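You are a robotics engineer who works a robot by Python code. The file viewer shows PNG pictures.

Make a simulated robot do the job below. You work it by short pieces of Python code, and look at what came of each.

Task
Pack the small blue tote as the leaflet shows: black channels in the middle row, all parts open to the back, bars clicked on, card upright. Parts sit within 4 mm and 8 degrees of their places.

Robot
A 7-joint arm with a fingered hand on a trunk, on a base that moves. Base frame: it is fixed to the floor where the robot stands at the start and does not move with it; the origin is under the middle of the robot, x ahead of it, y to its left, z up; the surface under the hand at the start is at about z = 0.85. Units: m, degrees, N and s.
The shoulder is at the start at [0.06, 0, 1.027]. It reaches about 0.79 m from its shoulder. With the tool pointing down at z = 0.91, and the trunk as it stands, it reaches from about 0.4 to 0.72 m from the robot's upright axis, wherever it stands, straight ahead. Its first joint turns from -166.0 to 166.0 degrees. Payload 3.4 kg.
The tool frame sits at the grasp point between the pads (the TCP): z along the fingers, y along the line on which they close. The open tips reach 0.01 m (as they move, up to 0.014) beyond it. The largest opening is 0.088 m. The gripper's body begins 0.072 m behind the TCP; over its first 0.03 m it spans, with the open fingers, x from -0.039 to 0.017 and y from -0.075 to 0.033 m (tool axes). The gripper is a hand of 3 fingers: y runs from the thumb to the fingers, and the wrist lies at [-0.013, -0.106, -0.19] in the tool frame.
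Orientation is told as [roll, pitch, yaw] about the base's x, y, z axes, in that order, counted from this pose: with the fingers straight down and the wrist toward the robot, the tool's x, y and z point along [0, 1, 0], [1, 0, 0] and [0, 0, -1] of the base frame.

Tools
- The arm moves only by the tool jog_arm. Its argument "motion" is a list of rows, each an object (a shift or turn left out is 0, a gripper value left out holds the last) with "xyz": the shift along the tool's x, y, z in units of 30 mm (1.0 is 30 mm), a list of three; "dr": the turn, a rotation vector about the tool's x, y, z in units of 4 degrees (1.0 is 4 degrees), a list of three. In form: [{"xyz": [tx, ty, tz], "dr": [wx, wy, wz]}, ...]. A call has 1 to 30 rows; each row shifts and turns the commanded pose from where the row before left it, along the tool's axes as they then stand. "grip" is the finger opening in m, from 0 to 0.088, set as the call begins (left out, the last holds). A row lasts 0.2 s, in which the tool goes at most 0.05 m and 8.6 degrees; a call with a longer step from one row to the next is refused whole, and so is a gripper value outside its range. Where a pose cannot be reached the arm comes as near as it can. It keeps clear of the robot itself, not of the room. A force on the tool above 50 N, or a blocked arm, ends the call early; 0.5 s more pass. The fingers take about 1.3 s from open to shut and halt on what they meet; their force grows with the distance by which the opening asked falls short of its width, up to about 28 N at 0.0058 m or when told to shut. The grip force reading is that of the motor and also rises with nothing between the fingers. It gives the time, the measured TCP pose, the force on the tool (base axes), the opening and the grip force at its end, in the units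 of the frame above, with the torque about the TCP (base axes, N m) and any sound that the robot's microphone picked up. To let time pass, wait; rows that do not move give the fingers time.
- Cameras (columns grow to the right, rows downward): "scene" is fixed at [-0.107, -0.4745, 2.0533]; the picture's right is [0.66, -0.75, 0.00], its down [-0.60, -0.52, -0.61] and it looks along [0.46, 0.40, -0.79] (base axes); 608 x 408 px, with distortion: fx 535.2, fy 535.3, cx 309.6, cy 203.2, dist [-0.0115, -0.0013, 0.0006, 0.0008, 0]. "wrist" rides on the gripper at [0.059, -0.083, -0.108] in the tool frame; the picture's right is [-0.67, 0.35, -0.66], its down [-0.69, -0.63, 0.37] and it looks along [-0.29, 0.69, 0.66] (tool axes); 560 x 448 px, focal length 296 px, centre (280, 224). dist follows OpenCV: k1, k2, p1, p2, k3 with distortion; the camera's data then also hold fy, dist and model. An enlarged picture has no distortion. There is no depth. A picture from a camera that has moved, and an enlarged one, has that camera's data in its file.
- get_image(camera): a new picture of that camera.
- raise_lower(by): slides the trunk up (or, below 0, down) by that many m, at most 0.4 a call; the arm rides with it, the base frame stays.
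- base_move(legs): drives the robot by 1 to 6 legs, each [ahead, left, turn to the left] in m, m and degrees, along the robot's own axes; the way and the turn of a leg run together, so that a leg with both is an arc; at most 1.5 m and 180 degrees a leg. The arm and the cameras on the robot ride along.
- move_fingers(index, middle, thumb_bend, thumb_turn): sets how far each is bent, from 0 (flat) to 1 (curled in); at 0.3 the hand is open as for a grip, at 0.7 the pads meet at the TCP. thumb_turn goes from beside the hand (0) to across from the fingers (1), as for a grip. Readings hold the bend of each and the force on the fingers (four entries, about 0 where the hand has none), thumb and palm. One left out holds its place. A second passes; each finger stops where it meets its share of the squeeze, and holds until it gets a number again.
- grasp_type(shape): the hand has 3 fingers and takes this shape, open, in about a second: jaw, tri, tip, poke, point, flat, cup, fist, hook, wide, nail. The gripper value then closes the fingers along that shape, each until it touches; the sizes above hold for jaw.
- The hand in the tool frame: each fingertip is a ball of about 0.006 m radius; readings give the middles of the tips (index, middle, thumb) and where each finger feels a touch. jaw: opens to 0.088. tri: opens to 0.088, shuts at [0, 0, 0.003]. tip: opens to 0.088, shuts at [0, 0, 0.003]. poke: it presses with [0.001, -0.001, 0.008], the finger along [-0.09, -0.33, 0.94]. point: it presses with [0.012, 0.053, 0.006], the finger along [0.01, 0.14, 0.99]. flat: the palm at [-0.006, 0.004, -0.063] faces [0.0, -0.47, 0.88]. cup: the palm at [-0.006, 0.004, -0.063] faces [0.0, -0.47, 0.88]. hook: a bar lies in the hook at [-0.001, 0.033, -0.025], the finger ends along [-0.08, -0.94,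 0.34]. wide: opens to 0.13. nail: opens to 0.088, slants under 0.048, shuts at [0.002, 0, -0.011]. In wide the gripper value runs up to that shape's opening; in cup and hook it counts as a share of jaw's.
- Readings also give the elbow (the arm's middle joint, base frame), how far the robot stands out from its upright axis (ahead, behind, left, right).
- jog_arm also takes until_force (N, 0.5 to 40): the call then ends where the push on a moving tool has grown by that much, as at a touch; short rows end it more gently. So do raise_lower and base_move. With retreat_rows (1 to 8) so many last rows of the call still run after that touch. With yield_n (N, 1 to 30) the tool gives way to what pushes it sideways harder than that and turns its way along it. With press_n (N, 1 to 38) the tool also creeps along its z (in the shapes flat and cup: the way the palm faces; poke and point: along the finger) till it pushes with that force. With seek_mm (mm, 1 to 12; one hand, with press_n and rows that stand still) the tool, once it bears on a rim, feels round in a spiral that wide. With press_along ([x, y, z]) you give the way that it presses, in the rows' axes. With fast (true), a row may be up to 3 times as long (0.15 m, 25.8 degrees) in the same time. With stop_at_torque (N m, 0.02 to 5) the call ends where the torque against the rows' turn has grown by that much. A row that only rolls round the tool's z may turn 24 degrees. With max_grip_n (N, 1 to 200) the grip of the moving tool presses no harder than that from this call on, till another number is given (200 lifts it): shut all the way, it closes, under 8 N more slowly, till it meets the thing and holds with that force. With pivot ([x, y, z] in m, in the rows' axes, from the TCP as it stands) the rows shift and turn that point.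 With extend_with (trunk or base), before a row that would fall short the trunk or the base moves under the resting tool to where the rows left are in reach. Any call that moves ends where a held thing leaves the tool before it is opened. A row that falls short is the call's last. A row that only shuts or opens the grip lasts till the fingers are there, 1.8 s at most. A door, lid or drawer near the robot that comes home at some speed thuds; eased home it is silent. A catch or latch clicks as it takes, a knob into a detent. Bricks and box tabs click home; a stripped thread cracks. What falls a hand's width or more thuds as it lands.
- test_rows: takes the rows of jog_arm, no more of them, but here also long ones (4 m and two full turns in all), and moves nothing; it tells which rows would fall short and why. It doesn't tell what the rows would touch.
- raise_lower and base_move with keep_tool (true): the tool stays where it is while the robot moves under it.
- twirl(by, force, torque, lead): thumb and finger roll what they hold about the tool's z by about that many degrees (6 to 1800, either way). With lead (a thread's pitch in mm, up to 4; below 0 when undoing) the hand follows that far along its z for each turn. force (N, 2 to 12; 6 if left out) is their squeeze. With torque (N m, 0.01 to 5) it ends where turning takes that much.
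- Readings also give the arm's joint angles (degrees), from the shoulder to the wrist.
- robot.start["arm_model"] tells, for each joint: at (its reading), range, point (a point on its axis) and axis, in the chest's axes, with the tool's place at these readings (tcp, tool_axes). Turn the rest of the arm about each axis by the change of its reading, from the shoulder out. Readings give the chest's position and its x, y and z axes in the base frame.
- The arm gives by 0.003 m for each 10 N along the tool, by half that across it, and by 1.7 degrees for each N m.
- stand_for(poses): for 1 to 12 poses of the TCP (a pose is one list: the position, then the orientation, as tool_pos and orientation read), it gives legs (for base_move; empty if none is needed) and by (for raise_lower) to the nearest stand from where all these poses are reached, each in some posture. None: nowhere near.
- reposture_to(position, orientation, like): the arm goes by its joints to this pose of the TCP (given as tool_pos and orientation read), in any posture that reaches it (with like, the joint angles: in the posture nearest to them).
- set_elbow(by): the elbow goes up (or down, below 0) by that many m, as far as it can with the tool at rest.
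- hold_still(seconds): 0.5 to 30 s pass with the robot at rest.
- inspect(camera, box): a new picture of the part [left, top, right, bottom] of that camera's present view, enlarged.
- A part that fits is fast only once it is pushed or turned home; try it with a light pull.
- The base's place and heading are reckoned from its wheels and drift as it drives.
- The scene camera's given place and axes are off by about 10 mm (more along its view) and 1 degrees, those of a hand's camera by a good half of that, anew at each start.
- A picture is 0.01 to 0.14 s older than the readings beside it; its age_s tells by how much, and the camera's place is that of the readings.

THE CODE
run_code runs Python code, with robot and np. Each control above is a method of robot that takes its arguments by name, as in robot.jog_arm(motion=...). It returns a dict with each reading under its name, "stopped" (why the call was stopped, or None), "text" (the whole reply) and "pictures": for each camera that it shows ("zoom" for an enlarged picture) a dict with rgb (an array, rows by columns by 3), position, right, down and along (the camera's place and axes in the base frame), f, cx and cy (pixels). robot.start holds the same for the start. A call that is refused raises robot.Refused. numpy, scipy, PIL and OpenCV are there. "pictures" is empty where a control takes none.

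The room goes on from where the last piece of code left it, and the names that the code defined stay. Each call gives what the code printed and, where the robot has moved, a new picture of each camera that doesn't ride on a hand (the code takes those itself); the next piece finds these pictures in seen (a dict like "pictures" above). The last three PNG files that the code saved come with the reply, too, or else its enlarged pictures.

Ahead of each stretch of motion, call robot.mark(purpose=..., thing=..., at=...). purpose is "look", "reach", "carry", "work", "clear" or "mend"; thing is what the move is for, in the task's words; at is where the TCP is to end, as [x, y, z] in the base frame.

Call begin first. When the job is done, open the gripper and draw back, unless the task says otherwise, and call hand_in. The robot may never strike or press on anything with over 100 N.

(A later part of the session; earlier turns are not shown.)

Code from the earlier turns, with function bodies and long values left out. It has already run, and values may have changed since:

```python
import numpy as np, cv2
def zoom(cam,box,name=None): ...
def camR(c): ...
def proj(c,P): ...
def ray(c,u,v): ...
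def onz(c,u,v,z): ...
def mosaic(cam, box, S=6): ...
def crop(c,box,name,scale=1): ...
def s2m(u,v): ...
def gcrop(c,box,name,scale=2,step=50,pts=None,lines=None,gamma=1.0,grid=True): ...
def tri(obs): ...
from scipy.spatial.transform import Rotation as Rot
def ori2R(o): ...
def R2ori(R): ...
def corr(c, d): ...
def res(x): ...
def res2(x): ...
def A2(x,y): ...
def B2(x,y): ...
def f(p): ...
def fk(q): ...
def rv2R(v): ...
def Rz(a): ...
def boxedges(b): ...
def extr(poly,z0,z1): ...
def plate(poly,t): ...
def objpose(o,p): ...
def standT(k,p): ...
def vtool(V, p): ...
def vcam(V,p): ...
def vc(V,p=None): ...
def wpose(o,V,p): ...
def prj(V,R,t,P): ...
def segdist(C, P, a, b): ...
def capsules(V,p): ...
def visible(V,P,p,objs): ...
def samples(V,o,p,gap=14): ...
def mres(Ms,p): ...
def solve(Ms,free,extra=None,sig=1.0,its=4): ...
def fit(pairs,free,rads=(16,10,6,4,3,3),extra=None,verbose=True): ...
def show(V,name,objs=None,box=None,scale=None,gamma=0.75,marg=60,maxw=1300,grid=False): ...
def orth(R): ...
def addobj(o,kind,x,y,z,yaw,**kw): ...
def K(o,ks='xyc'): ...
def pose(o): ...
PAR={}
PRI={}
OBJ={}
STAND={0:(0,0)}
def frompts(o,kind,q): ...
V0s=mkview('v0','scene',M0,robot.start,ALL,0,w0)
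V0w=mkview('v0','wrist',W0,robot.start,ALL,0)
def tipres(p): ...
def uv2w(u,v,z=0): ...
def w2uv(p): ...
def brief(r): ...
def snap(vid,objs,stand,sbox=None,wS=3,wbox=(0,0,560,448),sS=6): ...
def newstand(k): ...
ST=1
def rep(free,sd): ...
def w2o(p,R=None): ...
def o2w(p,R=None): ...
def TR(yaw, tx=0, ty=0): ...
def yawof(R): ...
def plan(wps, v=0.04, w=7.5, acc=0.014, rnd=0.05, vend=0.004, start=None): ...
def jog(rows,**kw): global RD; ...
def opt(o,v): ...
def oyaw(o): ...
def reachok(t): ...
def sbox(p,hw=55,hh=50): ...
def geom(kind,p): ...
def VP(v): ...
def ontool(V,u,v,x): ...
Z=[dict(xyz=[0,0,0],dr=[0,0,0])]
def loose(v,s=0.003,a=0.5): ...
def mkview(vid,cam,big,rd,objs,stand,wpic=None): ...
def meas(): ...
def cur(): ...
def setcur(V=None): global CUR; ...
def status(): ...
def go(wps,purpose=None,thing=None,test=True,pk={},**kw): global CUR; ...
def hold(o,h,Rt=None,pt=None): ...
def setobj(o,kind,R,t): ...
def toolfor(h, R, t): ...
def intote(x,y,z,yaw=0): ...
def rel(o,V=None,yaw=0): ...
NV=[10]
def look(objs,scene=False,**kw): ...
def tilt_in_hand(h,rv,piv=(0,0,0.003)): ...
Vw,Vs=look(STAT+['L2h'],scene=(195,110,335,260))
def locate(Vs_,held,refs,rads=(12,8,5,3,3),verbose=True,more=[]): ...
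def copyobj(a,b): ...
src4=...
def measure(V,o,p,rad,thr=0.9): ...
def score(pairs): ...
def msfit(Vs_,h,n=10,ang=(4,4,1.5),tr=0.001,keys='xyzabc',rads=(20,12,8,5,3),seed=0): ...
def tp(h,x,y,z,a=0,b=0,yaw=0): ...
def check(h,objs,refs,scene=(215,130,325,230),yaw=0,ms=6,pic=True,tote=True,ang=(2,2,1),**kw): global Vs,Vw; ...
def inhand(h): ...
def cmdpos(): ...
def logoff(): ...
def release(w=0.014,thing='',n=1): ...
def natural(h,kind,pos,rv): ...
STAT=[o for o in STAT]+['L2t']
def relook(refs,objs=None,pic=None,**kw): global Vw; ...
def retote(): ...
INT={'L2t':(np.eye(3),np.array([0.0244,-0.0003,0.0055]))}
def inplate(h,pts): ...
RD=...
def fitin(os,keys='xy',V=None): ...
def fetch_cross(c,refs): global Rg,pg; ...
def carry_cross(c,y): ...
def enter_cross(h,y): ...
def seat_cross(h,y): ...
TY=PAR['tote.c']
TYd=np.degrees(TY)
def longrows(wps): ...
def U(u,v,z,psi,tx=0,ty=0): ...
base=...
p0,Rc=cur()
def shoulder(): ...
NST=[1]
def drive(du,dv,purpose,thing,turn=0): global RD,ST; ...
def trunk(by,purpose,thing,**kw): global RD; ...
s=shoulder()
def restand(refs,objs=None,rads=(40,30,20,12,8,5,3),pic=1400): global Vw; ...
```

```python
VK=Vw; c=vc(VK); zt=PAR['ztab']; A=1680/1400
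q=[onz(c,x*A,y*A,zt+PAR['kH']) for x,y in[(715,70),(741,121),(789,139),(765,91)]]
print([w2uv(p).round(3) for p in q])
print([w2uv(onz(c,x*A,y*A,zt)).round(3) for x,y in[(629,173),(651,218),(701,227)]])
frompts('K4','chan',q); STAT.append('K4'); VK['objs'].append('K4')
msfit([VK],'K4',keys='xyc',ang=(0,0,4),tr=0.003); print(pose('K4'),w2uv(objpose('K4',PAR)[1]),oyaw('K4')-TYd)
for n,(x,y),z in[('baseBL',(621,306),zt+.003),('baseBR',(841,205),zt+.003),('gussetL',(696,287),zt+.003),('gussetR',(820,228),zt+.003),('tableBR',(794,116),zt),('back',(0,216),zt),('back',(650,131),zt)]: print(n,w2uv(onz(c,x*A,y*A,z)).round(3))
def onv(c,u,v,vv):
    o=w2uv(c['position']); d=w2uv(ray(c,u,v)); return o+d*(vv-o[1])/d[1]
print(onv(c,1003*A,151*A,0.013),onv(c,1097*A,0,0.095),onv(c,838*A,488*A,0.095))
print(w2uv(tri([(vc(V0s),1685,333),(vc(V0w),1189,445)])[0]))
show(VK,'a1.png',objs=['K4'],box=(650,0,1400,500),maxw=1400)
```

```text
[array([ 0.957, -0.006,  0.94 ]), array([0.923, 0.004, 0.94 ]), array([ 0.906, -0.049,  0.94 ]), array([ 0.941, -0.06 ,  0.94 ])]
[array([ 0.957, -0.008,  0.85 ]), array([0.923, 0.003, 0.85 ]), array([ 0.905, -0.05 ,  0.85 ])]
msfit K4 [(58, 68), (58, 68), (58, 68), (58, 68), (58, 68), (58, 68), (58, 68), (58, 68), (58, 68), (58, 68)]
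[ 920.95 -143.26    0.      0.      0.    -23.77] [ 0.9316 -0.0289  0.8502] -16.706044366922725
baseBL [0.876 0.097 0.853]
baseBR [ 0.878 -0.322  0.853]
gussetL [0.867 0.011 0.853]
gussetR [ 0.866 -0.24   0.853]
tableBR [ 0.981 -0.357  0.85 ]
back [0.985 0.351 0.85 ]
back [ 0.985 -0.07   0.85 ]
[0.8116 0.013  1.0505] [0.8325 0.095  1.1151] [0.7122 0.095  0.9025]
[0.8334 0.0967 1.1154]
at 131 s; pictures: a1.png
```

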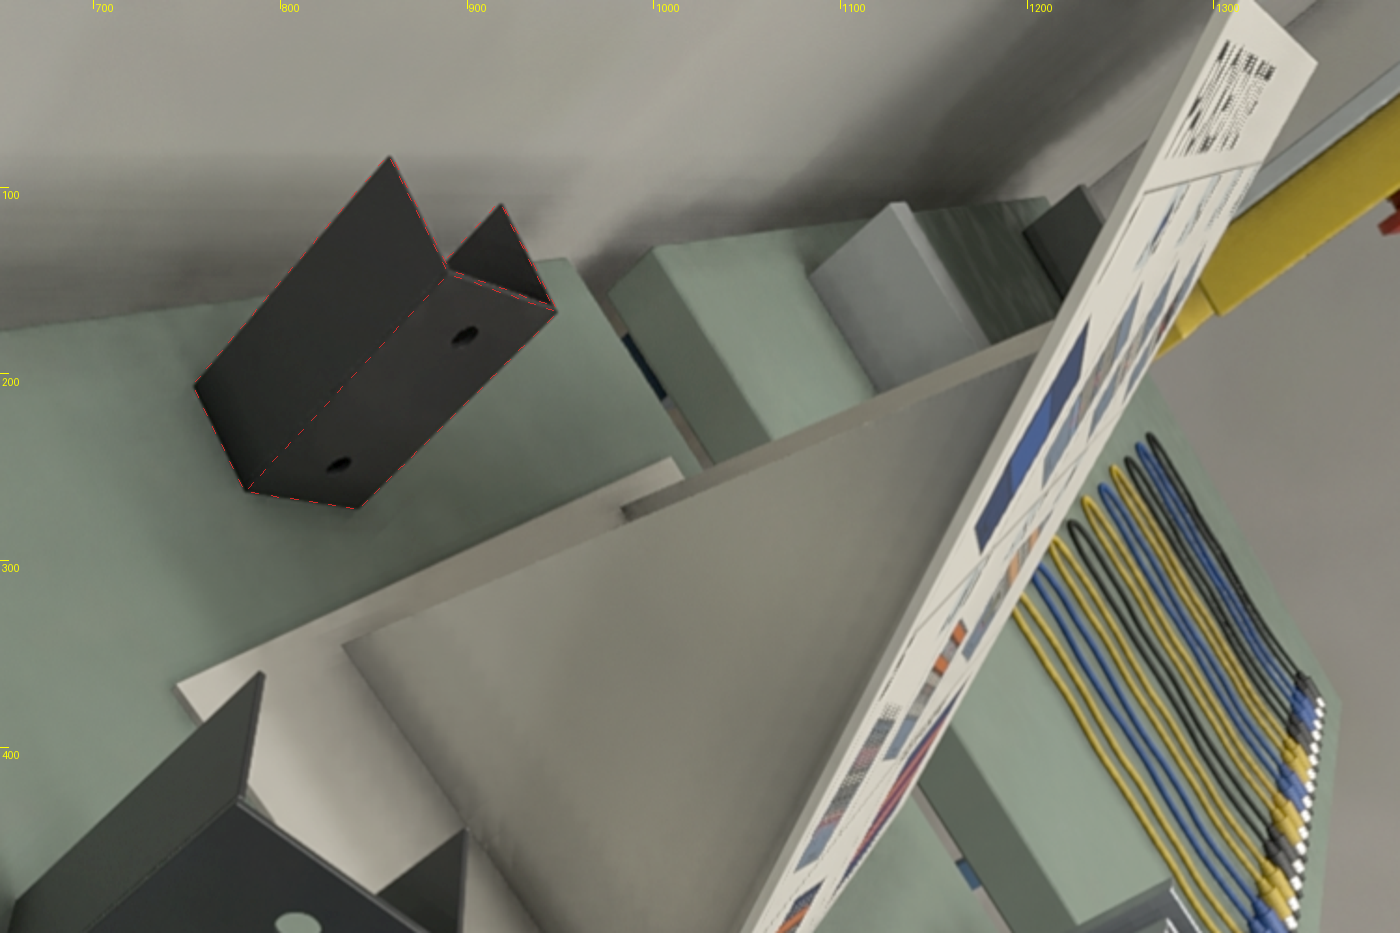

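```python
fit([(VK,'K1')],K('K1'),rads=(5,3),verbose=False)
Rg=TR(oyaw('K1')+90); pg=opt('K1',[-0.005,0,PAR['kH']-0.012])
go([(pg+[0,0,0.03],Rg),(pg,None)],'reach','black channel',pk=dict(v=0.02,acc=0.01,vend=0.003,rnd=0.005))
jog(Z,grip=0.0,max_grip_n=20); print(RD['fingertips'])
hold('K1','K1h')
def cell(r,c): return (r-1)*PAR['gP'], (c-1.5)*PAR['lP']-0.0003
p0,Rc=cur(); ph,Rh=tp('K1h',*cell(1,2),0.108)
mid_=(np.array([0.65,0.30,1.06]),TR(TYd+5))
wps=[(p0+[0,0,0.03],None),(p0+[-0.02,0,0.125],None),mid_,([ph[0],ph[1],1.055],Rh),(ph,None)]
rows,tr=plan(wps,w=8.4,acc=0.012,rnd=[0.01,0.03,0.04,0.02]); print(len(rows))
print(robot.test_rows(motion=longrows(wps+[tp('K1h',*cell(1,2),0.005)]))['text'])
```

```text
stopped None t 133.3 world [799.6 299.3 926.6] ori [  0.03  -0.12 -85.88] F [-0.8, 0.4, 1.0] T [0.01, 0.0, 0.02] w 0.0762 0.1 ff [0.0, 0.1, 0.0, 0.1, 0.0, 0.0] q [7.1, 65.9, 39.9, 50.8, -73.9, 84.5, 110.4] chest 1.0966 {}
  rows 7 miss [-0.05 -0.44 -1.25] [-0.12 -0.04  0.21]
stopped None t 135.0 world [799.5 299.3 926.4] ori [  0.01  -0.1  -85.89] F [0.5, 1.5, 0.0] T [0.03, 0.01, -0.01] w 0.0512 20.0 ff [12.9, 6.4, 0.0, 0.1, 19.4, 0.0] q [7.1, 65.9, 39.9, 50.8, -73.9, 84.5, 110.4] chest 1.0966 {'mean force': [0.13, -0.19, -0.01], 'touch': [[0.0049, 0.0281, 0.0031], [-0.0088, 0.0282, 0.0021], [-0.0001, -0.0301, 0.0025]]}
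[[0.0048, 0.0307, 0.0029], [-0.0085, 0.0329, 0.0032], [0.0, -0.0327, 0.0024]]
28
every row is in reach
fingertips at the last pose, as now bent (base frame): [[0.508, 0.297, 0.93], [0.522, 0.297, 0.93], [0.505, 0.233, 0.93]]
at 135 s; pictures: scene
```

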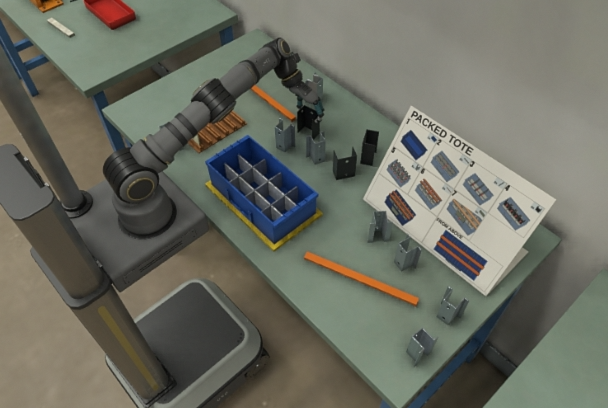

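```python
HV=[]
def handpic():
    w=robot.get_image(camera='wrist')['pictures']['wrist']; NV[0]+=1
    V=mkview('v%d'%NV[0],'scene',mosaic('scene',list(sbox(cur()[0]+[0,0,0.12],75,68)),S=4),RD,[],ST,w); HV.append(V); return V
handpic()
STAT.remove('K1')
go(wps,'carry','black channel',pk=dict(w=8.4,acc=0.012,rnd=[0.01,0.03,0.04,0.02]))
REF=['tote','L1t','L2t','C1t','C2t','C3t','G3','G1']
check('K1h',STAT,REF,ms=10,pic=True,ang=(3,3,3)); print(inhand('K1h'))
V=handpic(); gcrop(V,(0,0,600,544),'a2.png',2,grid=False,gamma=0.7)
```

```text
stopped None t 141.5 world [ 506.3  262.5 1035.3] ori [-0.27 -0.25 83.25] F [-0.1, 0.5, -2.0] T [-0.01, 0.0, 0.01] w 0.0507 20.1 ff [13.0, 6.4, 0.0, 0.0, 19.4, 0.1] q [96.6, 81.1, 108.5, 114.0, -39.5, 88.1, -66.2] chest 1.0951 {'touch': [[0.0043, 0.0284, 0.0028], [-0.0088, 0.0277, 0.0033], [0.0004, -0.0301, 0.0029]]}
  rows 28 miss [-2.29 -1.07 -0.55] [ 0.08 -0.32  0.1 ]
tote moved [-0.02 -0.02  0.01]
msfit K1h [(123, 164), (122, 164), (99, 168), (100, 169), (122, 164), (101, 169), (123, 164), (122, 164), (122, 164), (100, 169)]
view corr [1.37, 0.77, 0.19, 0.26, -0.95, 1.26]
scores [('tote', 170, 209), ('L1t', 135, 152), ('L2t', 41, 48), ('C1t', 13, 57), ('C2t', 44, 124), ('C3t', 0, 0), ('G3', 0, 0), ('G1', 85, 103), ('K1h', 122, 164)] scene [0, 0]
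in tote [ -0.29  31.98 107.94] [ 0.07 -0.14 -1.12]
(array([-5.11, -2.17, 77.31]), array([ 0.29, -0.01, 91.5 ]))
at 142 s; pictures: scene, a1.png, a2.png
```

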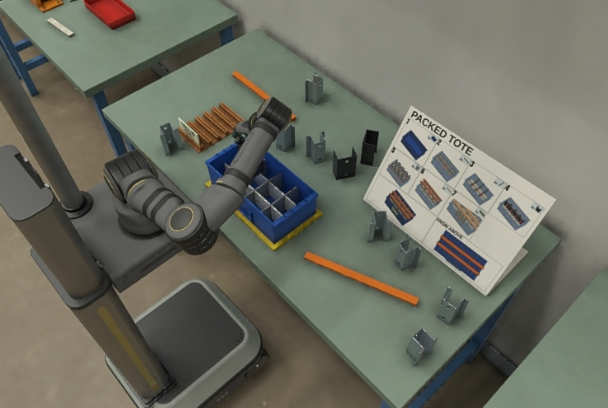

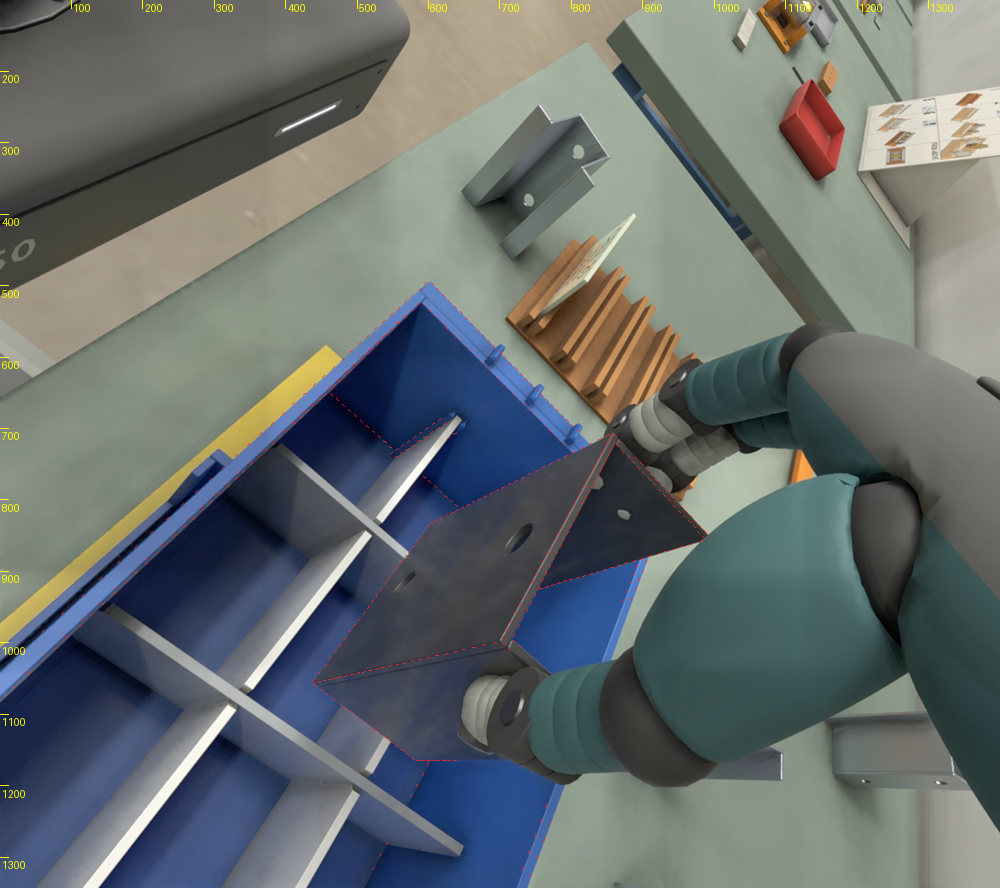

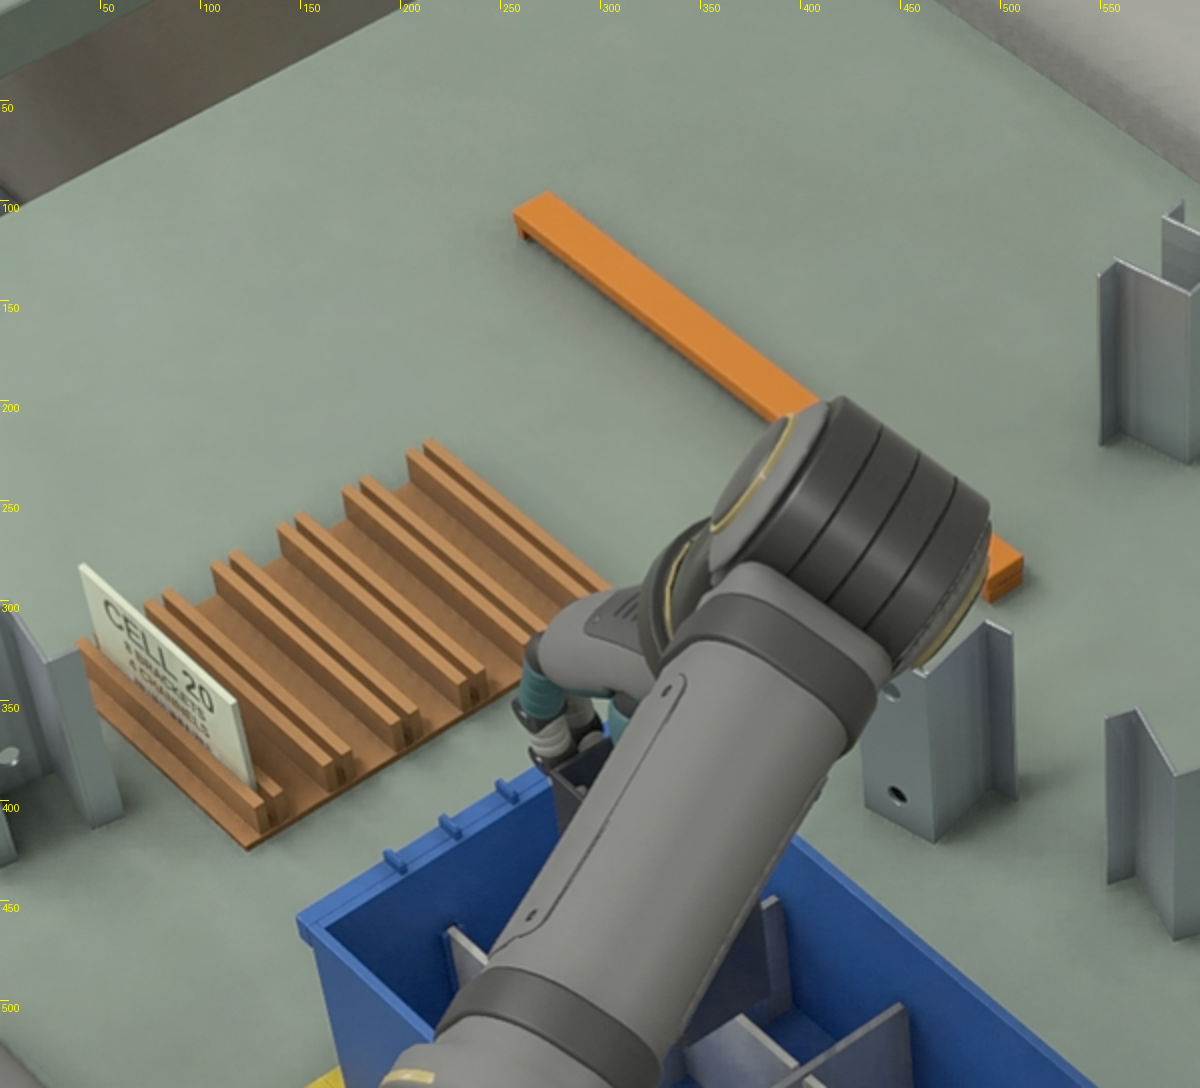

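```python
retote(); fitin(['L1t','L2t','C1t','C2t','C3t'],'xy')
def lower(h,r,c,thing,dx=0,dy=0,uf=4):
    x,y=cell(r,c); x+=dx; y+=dy
    go([tp(h,x,y,0.09),tp(h,x,y,0.002)],'carry',thing,pk=dict(v=0.005,w=2.5,acc=0.005,rnd=0.002,vend=0.002),until_force=uf)
lower('K1h',1,2,'black channel')
check('K1h',STAT,REF,ms=4,pic=True); print(inhand('K1h'),RD['elbow'])
```

```text
L1t [-24.36  -0.1    5.7 ] [ 0.  0. -0.]
L2t [24.68 -0.54  5.54] [ 0.  0. -0.]
C1t [ 0.04 68.85  5.  ] [ -0.  -0. -90.]
C2t [-0.09 -0.66  5.  ] [ -0.  -0. -90.]
C3t [  0.31 -69.35   5.  ] [ -0.  -0. -90.]
stopped stopped in row 23: the force on the tool changed by as much as was asked; the commanded pose now lies on the row's line, as far along as the tool got t 146.8 world [507.9 265.8 932.8] ori [ 0.11  0.04 84.19] F [0.9, 1.3, -1.9] T [0.04, 0.01, -0.01] w 0.0507 19.6 ff [11.9, 7.8, 0.1, 0.0, 19.5, 0.1] q [97.8, 87.4, 93.9, 119.6, -50.9, 79.4, -71.8] chest 1.0947 {'touch': [[0.0048, 0.0278, 0.003], [-0.0088, 0.0279, 0.0052], [-0.0022, -0.0295, 0.0033]], 'stopped in row 23': "the force on the tool changed by as much as was asked; the commanded pose now lies on the row's line, as far along as the tool got"}
  rows 23 miss [-0.55  0.33  3.32] [-0.22  0.31 -0.26]
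tote moved [-0.03 -0.02  0.01]
msfit K1h [(79, 103), (79, 103), (67, 99), (80, 111)]
view corr [0.56, 0.61, 0.05, 0.16, -0.55, 1.53]
scores [('tote', 157, 222), ('L1t', 148, 171), ('L2t', 36, 49), ('C1t', 35, 86), ('C2t', 38, 136), ('C3t', 0, 0), ('G3', 0, 1), ('G1', 96, 122), ('K1h', 79, 103)] scene [0, 0]
in tote [ 1.61 35.91  5.3 ] [-0.02 -0.65  2.66]
(array([-7.16, -1.08, 77.35]), array([-0.58, -0.55, 88.66])) [0.2018, 0.1144, 1.1056]
at 147 s; pictures: scene, a1.png
```

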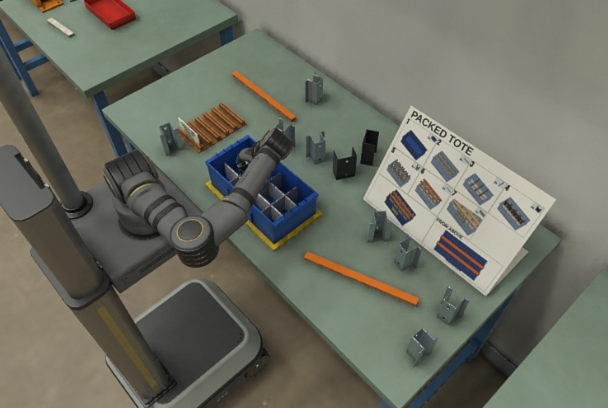

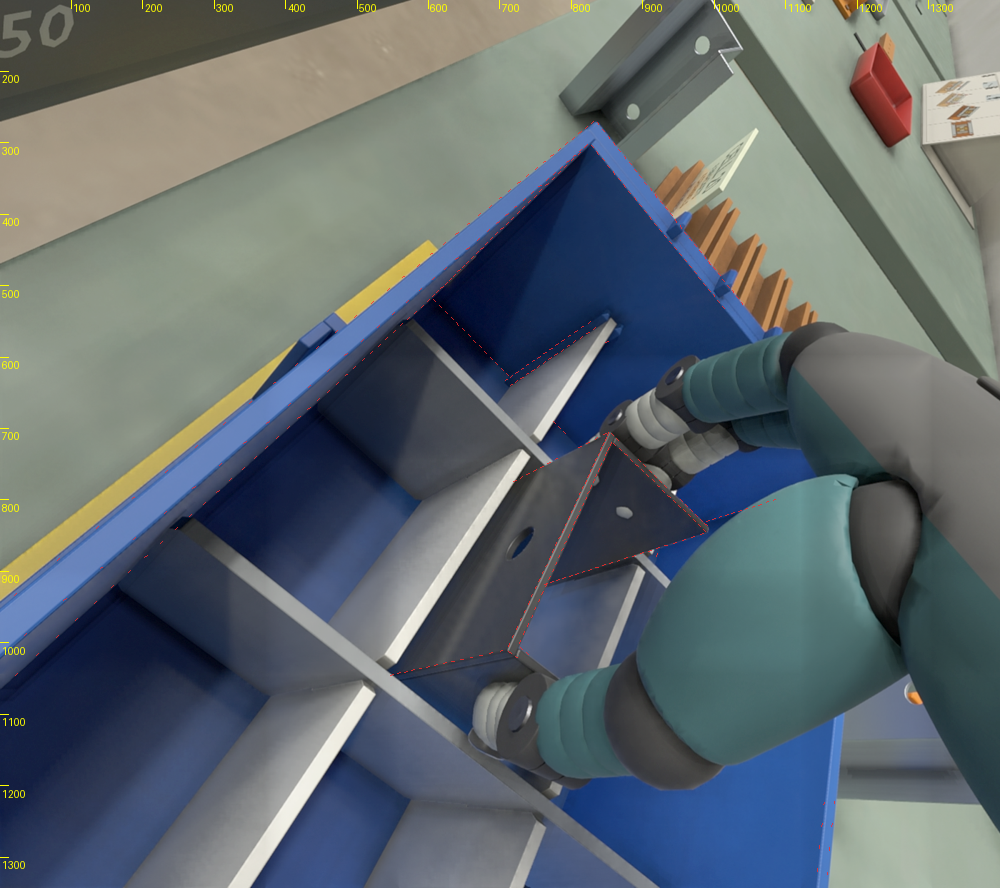

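```python
def placed(h,name,w,thing):
    R,t=wpose(h,Vw,PAR); Rt_,tt_=objpose('tote',PAR); q=Rt_.T@(t-tt_); q[2]=0.0053; yaw=Rot.from_matrix(Rt_.T@R).as_euler('ZXY')[0]
    INT[name]=(Rz(yaw),q); addobj(name,OBJ[h]['kind'],0,0,0,0); retote(); STAT.append(name)
    release(w,thing); setcur()
placed('K1h','K1t',0.072,'black channel')
def webgrasp(o,tilt=8,depth=0.006,side=1):
    R=TR(oyaw(o)+(0 if side>0 else 180),-tilt); c=opt(o,[-PAR['kD']/2+PAR['kt']/2,0,PAR['kH']-depth-0.003])
    return c-R@np.array([-0.002,-0.001,0.003]),R
pg,Rg=webgrasp('K2'); p0,Rc=cur()
wps=[(p0+[0,0,0.065],None),([pg[0],pg[1],0.998],Rg),(pg+[0,0,0.035],None)]
print(robot.test_rows(motion=longrows(wps+[(pg,None)]))['text'])
go(wps,'reach','black channel',pk=dict(rnd=0.03),grip=0.072)
print(RD['elbow'])
```

```text
stopped None t 148.1 world [508.2 265.5 932.4] ori [ 0.11  0.13 84.2 ] F [-0.1, -0.3, -1.0] T [-0.01, 0.05, -0.03] w 0.0729 0.0 ff [0.1, 0.0, 0.1, 0.0, 0.1, 0.1] q [97.7, 87.3, 93.8, 119.5, -51.0, 79.4, -71.9] chest 1.0948 {'mean force': [0.12, 0.0, -0.11]}
would fall short: row 2 (row 2: the arm is stretched; short by 0.008 m and 1.0 degrees; another posture of the arm reaches the last pose; with extend_with the robot looks for a place from which the rows are in reach)
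fingertips at the last pose, as now bent (base frame): [[0.744, 0.141, 0.936], [0.755, 0.133, 0.935], [0.701, 0.068, 0.923]]
would fall short: row 11 (row 11: the arm is stretched; short by 0.005 m and 0.0 degrees; another posture of the arm reaches the last pose; with extend_with the robot looks for a place from which the rows are in reach)
fingertips at the last pose, as now bent (base frame): [[0.744, 0.141, 0.97], [0.755, 0.133, 0.969], [0.701, 0.068, 0.958]]
Traceback (most recent call last):
  File "code76", line 12, in <module>
    go(wps,'reach','black channel',pk=dict(rnd=0.03),grip=0.072)
    ~~^^^^^^^^^^^^^^^^^^^^^^^^^^^^^^^^^^^^^^^^^^^^^^^^^^^^^^^^^^
Exception: falls short
at 148 s; pictures: scene
```

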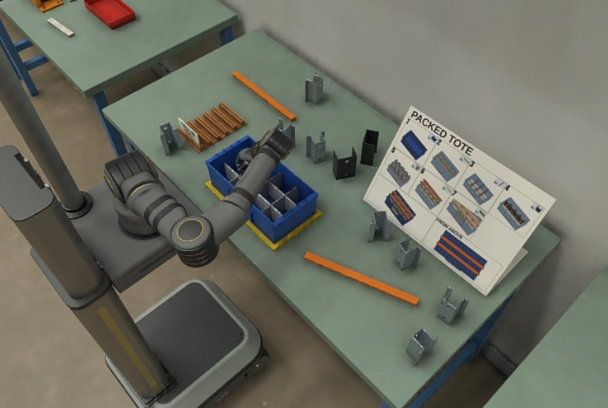

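```python
pg,Rg=webgrasp('K3'); p0,Rc=cur()
natural('K3h','chan',(0,0,0),(0,0,0)); hold('K3','K3h',Rg,pg); print(inhand('K3h'))
ph,Rh=tp('K3h',*cell(1,0),0.108)
wps=[(p0+[0,0,0.065],None),U(0.66,0.26,0.998,10,-4),([pg[0]-0.01,pg[1],0.99],Rg),(pg+[0,0,0.035],None)]
w2=[(pg,None),(pg+[0,0,0.04],None),(pg+[-0.03,0,0.11],None),([ph[0],ph[1],1.055],Rh),(ph,None),tp('K3h',*cell(1,0),0.005)]
print(robot.test_rows(motion=longrows(wps+w2))['text']); print(len(plan(wps,w=8.4,rnd=0.03)[0]))
```

```text
(array([-2.  ,  5.58, 85.29]), array([ 8.,  0., -0.]))
every row is in reach
fingertips at the last pose, as now bent (base frame): [[0.523, 0.133, 0.94], [0.521, 0.119, 0.939], [0.439, 0.137, 0.928]]
24
at 148 s; pictures: scene
```

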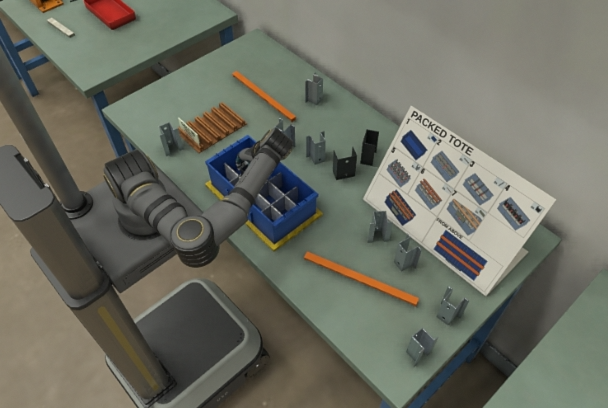

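```python
go(wps,'reach','black channel',pk=dict(w=8.4,rnd=0.03)); print(RD['elbow'])
relook(['K3','K2','K4'],pic=1300)
VK2=Vw
```

```text
stopped None t 153.3 world [826.7 114.5 966.9] ori [ -0.02  -7.76 -64.98] F [0.1, 0.7, 0.5] T [0.02, 0.02, 0.01] w 0.073 0.1 ff [0.0, 0.1, 0.0, 0.0, 0.1, 0.0] q [27.0, 64.1, 43.1, 50.4, -84.7, 62.3, 80.5] chest 1.0942 {}
  rows 24 miss [ 1.04  2.92 -2.01] [0.21 0.12 0.1 ]
[0.4522, 0.2575, 1.182]
view corr [0.02, -0.85, 0.35, -1.38, 0.31, -0.57] [('K3', 116, 146), ('K2', 24, 25), ('K4', 57, 77)]
at 153 s; pictures: scene, a1.png
```

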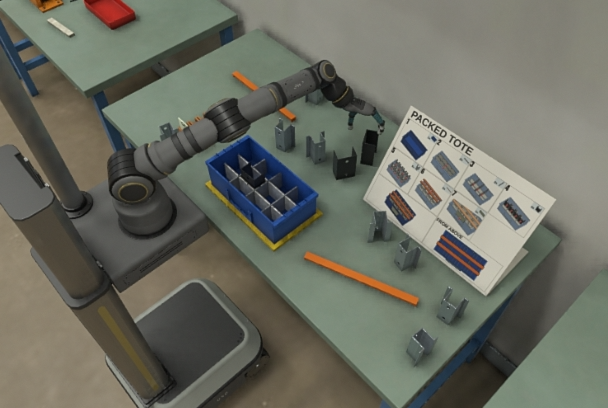

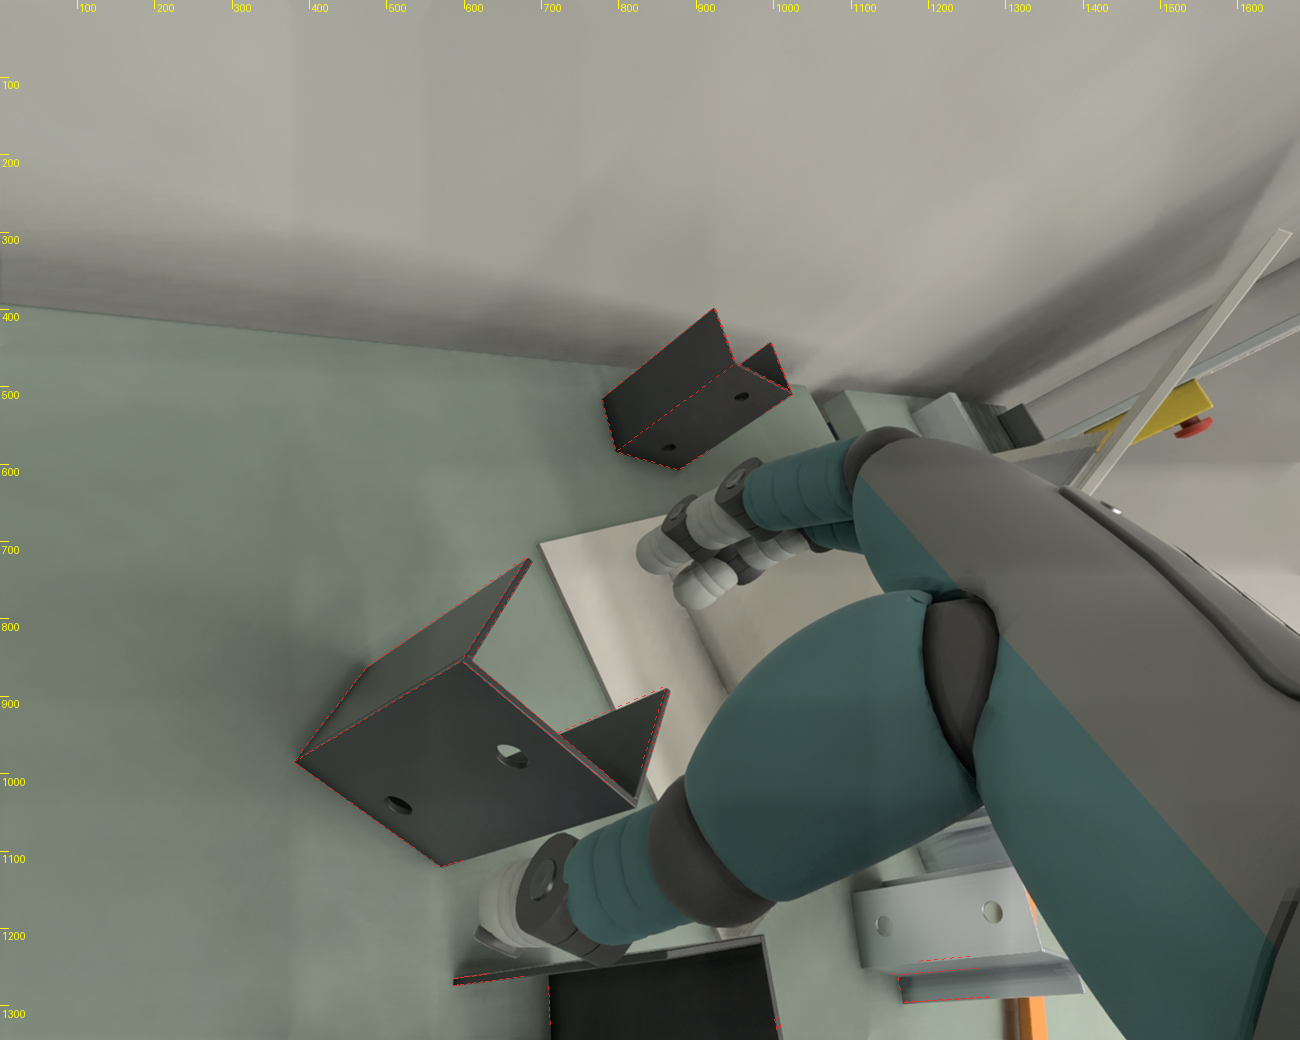

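```python
handpic()
fit([(VK,'K4'),(VK2,'K4')],K('K4'),rads=(5,3),verbose=False); print(w2uv(objpose('K4',PAR)[1]),oyaw('K4')-TYd)
fit([(Vw,'K3')],K('K3'),rads=(5,3),verbose=False)
pg,Rg=webgrasp('K3')
go([(pg+[0,0,0.018],Rg),(pg,None)],'reach','black channel',pk=dict(v=0.008,acc=0.006,vend=0.003,rnd=0.005),grip=0.018)
jog(Z,grip=0.0,max_grip_n=16); print(RD['fingertips'])
hold('K3','K3h')
Vw,=look(STAT); show(Vw,'a1.png',objs=['K3'],box=(300,500,1200,1344),maxw=900)
```

```text
[ 0.9315 -0.0284  0.8502] -16.766608104498914
stopped None t 155.2 world [826.2 111.2 935.3] ori [  0.38  -7.64 -65.52] F [-0.2, -0.4, -0.3] T [0.0, 0.0, -0.02] w 0.017 0.0 ff [0.0, 0.0, 0.1, 0.0, 0.1, 0.0] q [26.8, 66.6, 40.8, 51.3, -85.8, 59.5, 84.1] chest 1.0942 {}
  rows 6 miss [ 0.47 -0.47  1.39] [ 0.48 -0.2  -0.  ]
stopped None t 157.0 world [826.  110.8 934.9] ori [  0.38  -7.63 -65.52] F [0.7, 0.6, -0.3] T [0.0, 0.04, -0.01] w 0.0 15.6 ff [9.2, 5.9, 0.0, 0.0, 15.5, 0.0] q [26.9, 66.5, 40.8, 51.5, -85.8, 59.4, 84.2] chest 1.0942 {'mean force': [-0.02, 0.16, 0.05], 'touch': [[0.0069, 0.0009, 0.0019], [-0.0091, 0.0006, 0.0026], [0.0012, -0.002, 0.0025]]}
[[0.007, 0.004, 0.0026], [-0.009, 0.0045, 0.0028], [0.0014, -0.0055, 0.0019]]
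at 157 s; pictures: scene, a1.png
```

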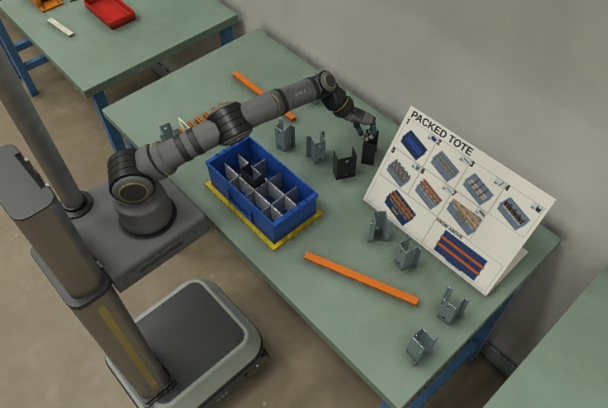

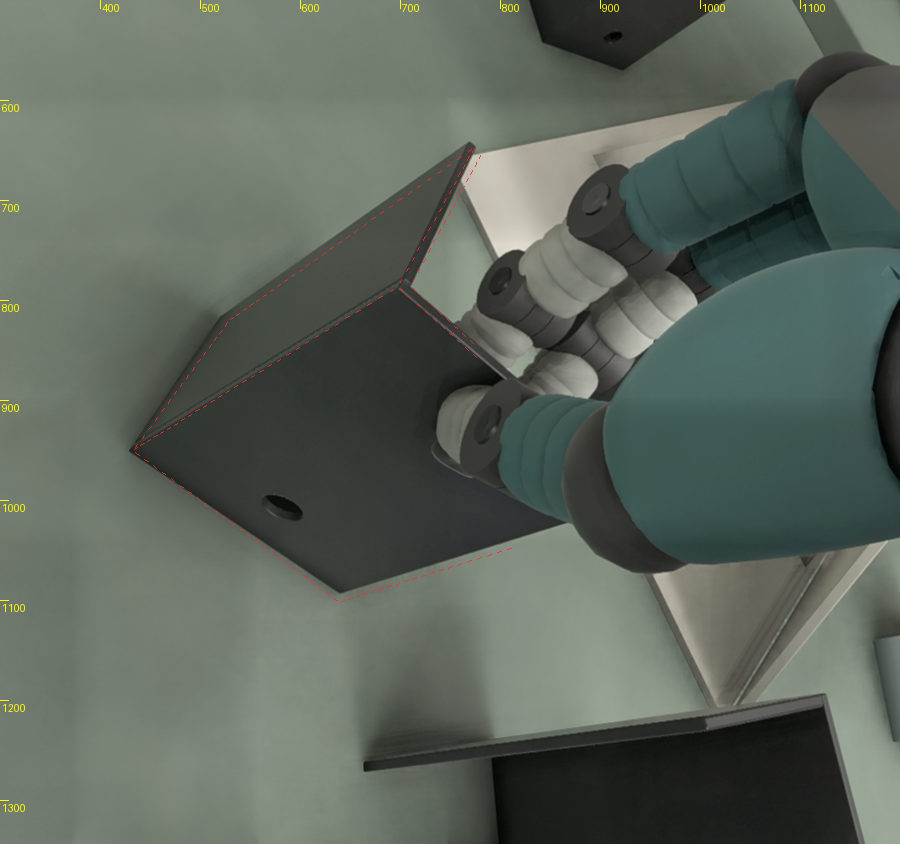

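```python
STAT.remove('K3'); p0,Rc=cur()
tilt_in_hand('K3h',(3,0,0))
ph,Rh=tp('K3h',*cell(1,0),0.110)
wps=[(p0+[0,0,0.035],None),(p0+uv2w(-0.012,0.015,0.125),None),([ph[0],ph[1],1.062],Rh),(ph,None)]
go(wps,'carry','black channel',pk=dict(acc=0.009,v=0.035,rnd=[0.01,0.025,0.02]))
REF=['tote','L1t','L2t','C2t','C3t','K2','G4','G5']
check('K3h',STAT,REF,ms=14,pic=True,ang=(4,3,4)); print(inhand('K3h'),RD['elbow'])
```

```text
stopped None t 162.0 world [ 478.3  129.9 1044.8] ori [  0.03 -10.64  -7.35] F [0.2, 0.5, -2.5] T [0.0, 0.02, 0.0] w 0.0 15.7 ff [11.5, 5.5, 0.1, 0.1, 17.0, 0.0] q [141.8, 74.2, 112.1, 135.3, -61.1, 45.9, -3.0] chest 1.0944 {'touch': [[0.0072, 0.0004, 0.0017], [-0.0089, 0.0018, 0.0023], [0.0021, -0.0024, 0.0028]]}
  rows 19 miss [-1.12 -0.4   0.94] [-0.37  0.05 -0.3 ]
tote moved [ 0.03 -0.03 -0.01]
msfit K3h [(135, 173), (135, 173), (45, 181), (50, 162), (135, 173), (135, 173), (135, 173), (135, 173), (135, 173), (135, 173), (135, 173), (135, 173), (135, 173), (135, 173)]
view corr [1.74, 0.13, 0.53, -0.25, -1.71, 1.59]
scores [('tote', 164, 193), ('L1t', 98, 106), ('L2t', 92, 104), ('C2t', 50, 85), ('C3t', 105, 117), ('K2', 64, 76), ('G4', 92, 107), ('G5', 0, 0), ('K3h', 100, 125)] scene [35, 48]
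in tote [  0.15 -99.51 110.71] [ 2.27 -0.24 -1.61]
(array([ 2.38,  1.02, 86.12]), array([10.5 ,  2.13,  1.63])) [0.0387, 0.2175, 1.1769]
at 162 s; pictures: scene, a1.png
```

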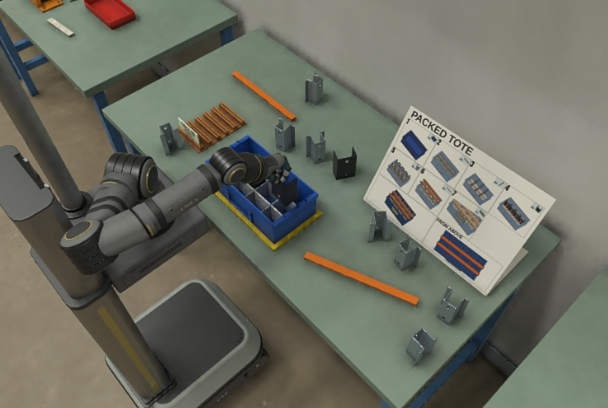

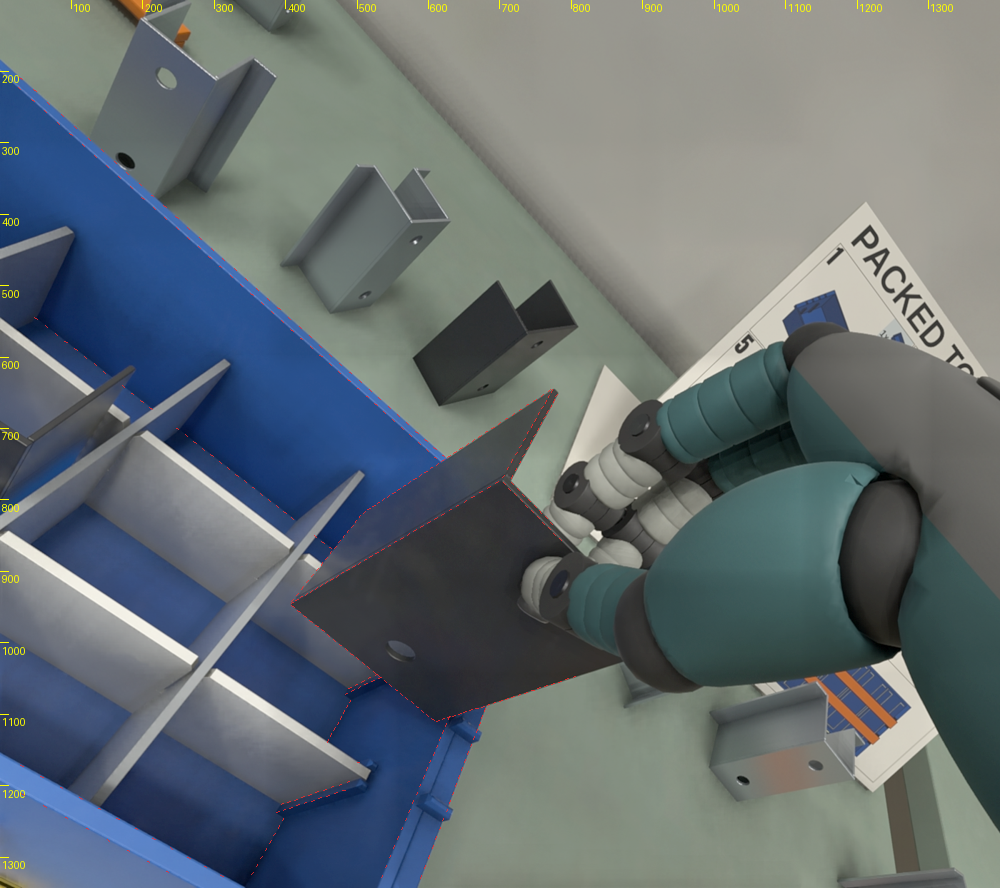

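```python
def lower2(h,r,c,thing,dx=0,dy=0,uf=3,scene=(215,130,325,230)):
    x,y=cell(r,c); x+=dx; y+=dy
    go([tp(h,x,y,0.103),tp(h,x,y,0.070)],'carry',thing,pk=dict(v=0.008,w=2.5,acc=0.005,rnd=0.002,vend=0.003))
    check(h,STAT,REF,ms=6,pic=False,scene=scene); e,a=rel(h,Vw)
    if abs(e[0]/1000-x)<0.003 and abs(e[1]/1000-y)<0.003 and np.abs(a).max()<5:
        go([tp(h,x,y,0.067),tp(h,x,y,0.003)],'carry',thing,pk=dict(v=0.005,w=2.5,acc=0.005,rnd=0.001,vend=0.002),until_force=uf)
        check(h,STAT,REF,ms=4,pic=True,scene=scene)
    print(inhand(h),RD['elbow'],'target',round(x*1000,1),round(y*1000,1))
lower2('K3h',1,0,'black channel',dy=0.001)
```

```text
stopped None t 163.8 world [ 477.9  128.6 1005. ] ori [ -2.28 -10.29  -4.94] F [-0.8, -0.3, -1.0] T [0.01, -0.01, 0.04] w 0.0 16.2 ff [11.1, 5.8, 0.0, 0.0, 17.0, 0.0] q [142.0, 74.4, 104.6, 138.5, -67.1, 40.3, -5.4] chest 1.0944 {'touch': [[0.0081, 0.0002, 0.0021], [-0.0091, 0.0016, 0.0018], [0.0017, -0.002, 0.0029]]}
  rows 7 miss [-2.3  -1.13  0.27] [0.02 0.17 0.28]
tote moved [0.   0.01 0.  ]
msfit K3h [(111, 160), (112, 160), (109, 161), (111, 160), (111, 160), (111, 160)]
view corr [2.1, 1.14, -0.46, 0.41, -1.83, 3.24]
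scores [('tote', 168, 207), ('L1t', 117, 130), ('L2t', 97, 110), ('C2t', 45, 97), ('C3t', 103, 115), ('K2', 61, 78), ('G4', 88, 112), ('G5', 0, 0), ('K3h', 90, 124)] scene [22, 36]
in tote [  -0.41 -102.32   69.74] [0.11 0.21 1.22]
stopped stopped in row 15: the force on the tool changed by as much as was asked; the commanded pose now lies on the row's line, as far along as the tool got t 167.7 world [477.1 130.9 939.8] ori [ -2.21 -10.47  -6.32] F [0.1, 0.1, -1.5] T [0.01, 0.03, 0.02] w 0.0 16.2 ff [10.6, 6.2, 0.0, 0.1, 16.9, 0.0] q [140.7, 74.2, 90.8, 142.1, -82.6, 30.6, 1.1] chest 1.0939 {'touch': [[0.0065, 0.0016, 0.0015], [-0.0096, 0.0012, 0.0022], [0.0008, -0.0025, 0.0023]], 'stopped in row 15': "the force on the tool changed by as much as was asked; the commanded pose now lies on the row's line, as far along as the tool got"}
  rows 15 miss [-3.05  0.96  2.08] [ 0.17  0.12 -0.33]
tote moved [0.   0.03 0.01]
msfit K3h [(48, 65), (48, 65), (49, 65), (48, 65)]
view corr [-0.31, -0.13, -0.52, -0.7, -1.4, 2.85]
scores [('tote', 21, 150), ('L1t', 74, 153), ('L2t', 48, 127), ('C2t', 52, 114), ('C3t', 72, 96), ('K2', 43, 59), ('G4', 37, 84), ('G5', 0, 0), ('K3h', 39, 50)] scene [11, 15]
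in tote [  -1.46 -102.86    4.64] [-0.47 -0.78  2.36]
(array([ 1.88,  2.96, 86.45]), array([ 9.74,  1.91, -1.68])) [0.0437, 0.2095, 1.1657] target 0.0 -102.7
at 168 s; pictures: scene, a1.png
```

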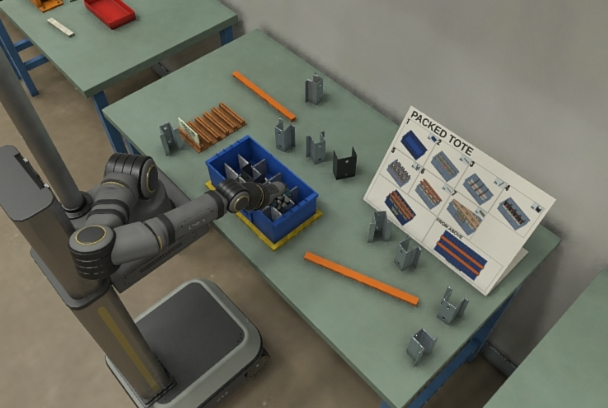

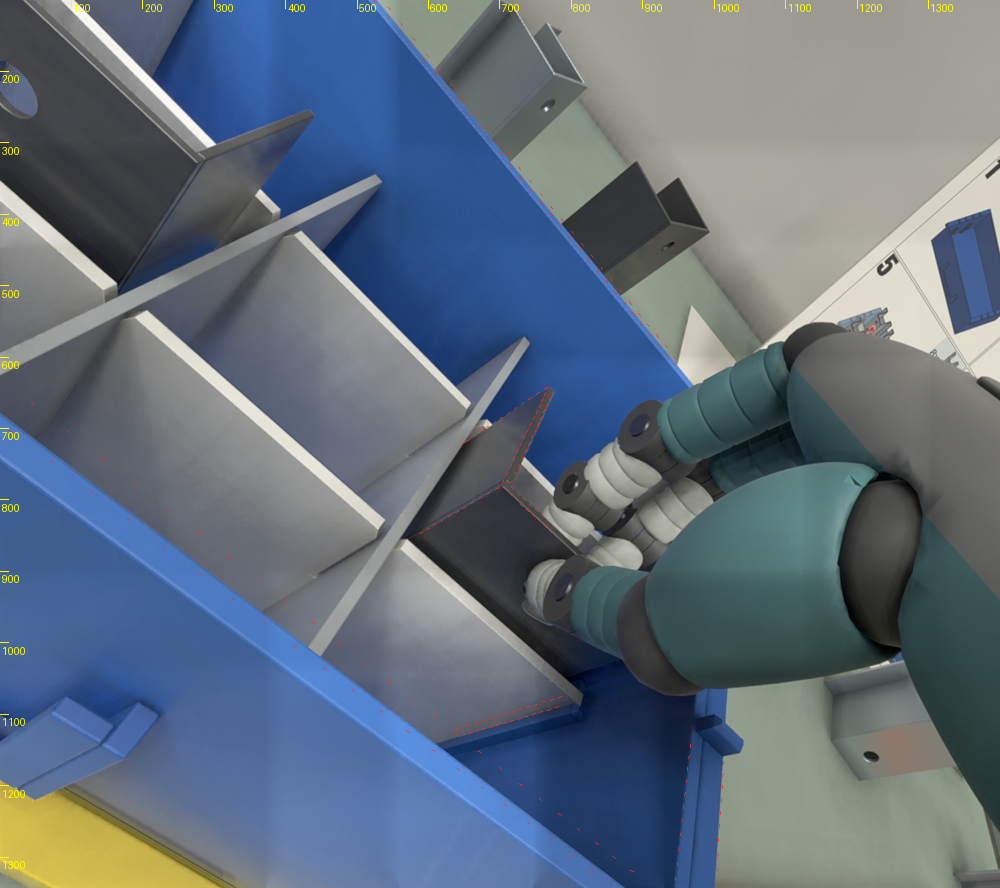

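```python
src5=r'''
LASTC=[np.zeros(6)]
def viewfit(V,refs,n=5):
    ks=VP(V['id']); best=None; rng=np.random.default_rng(1); pr=[(V,o) for o in refs]; loose(V['id'],0.0015,0.15)
    for i in range(n):
        d=[LASTC[0],np.zeros(6)][i] if i<2 else LASTC[0]+np.r_[rng.normal(size=3)*0.0015,0,0,0]
        for k,v in zip(ks,d): PAR[k]=float(v)
        fit(pr,ks,rads=(14,9,5,3),verbose=False); s,m=score(pr)
        if best is None or s>best[0]: best=(s,[PAR[k] for k in ks])
        if s>0.68*m: break
    for k,v in zip(ks,best[1]): PAR[k]=v
    LASTC[0]=np.array(best[1]); setcur(V)
def check(h,objs,refs,scene=(215,130,325,230),yaw=0,ms=6,pic=True,tote=True,ang=(2,2,1),again=False,**kw):
    global Vw,Vs
    if not again: Vw,Vs=look(objs+[h],scene=scene,**kw)
    if tote:
        b=pose('tote'); PRI['tote.x']=(PAR['tote.x'],.0006);PRI['tote.y']=(PAR['tote.y'],.0006);PRI['tote.c']=(PAR['tote.c'],.003)
        fit([(Vs,'tote')],K('tote'),rads=(5,3,3),verbose=False); retote(); tm=(pose('tote')-b)[[0,1,5]]
        if np.abs(tm).max()>0.15: print('tote moved',tm)
    viewfit(Vw,refs); msfit([Vw,Vs],h,n=ms,ang=ang,quiet=True)
    fit([(Vw,o) for o in refs]+[(Vw,h),(Vs,h)],VP(Vw['id'])+K(h,'xyzabc'),rads=(4,3,3),verbose=False); setcur(Vw)
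    print('corr',[round(PAR[k]*1000,1) for k in VP(Vw['id'])],'scores',[(o,*[round(a) for a in score([(Vw,o)])]) for o in refs[:3]+[h]],'scene',[round(a) for a in score([(Vs,h)])])
    print('in tote',*rel(h,Vw,yaw))
    if pic: show(Vw,'a1.png',objs=['tote',h],box=(0,100,1400,1344),maxw=800)
def relook(refs,objs=None,pic=None,**kw):
    global Vw
    Vw,=look(objs or STAT,**kw); viewfit(Vw,refs)
    print('corr',[round(PAR[k]*1000,1) for k in VP(Vw['id'])],[(o,*[round(a) for a in score([(Vw,o)])]) for o in refs])
    if pic: show(Vw,'a1.png',box=(0,0,1680,1344),maxw=pic)
'''
exec(src5); open('lib5.py','w').write(src5)
exec(src4.replace("seed=0):","seed=0,quiet=False):").replace("print('msfit',h,log)","quiet or print('msfit',h,log)"))
LASTC[0]=np.array([.002,.001,0,0,-.0018,.003])
check('K3h',STAT,REF,ms=8,again=True)
```

```text
corr [2.6, -0.4, -0.2, -0.8, 0.6, 1.7] scores [('tote', 104, 150), ('L1t', 151, 178), ('L2t', 122, 143), ('K3h', 40, 53)] scene [12, 15]
in tote [  -0.85 -101.79    4.84] [0.14 0.25 2.03]
at 168 s; pictures: a1.png
```

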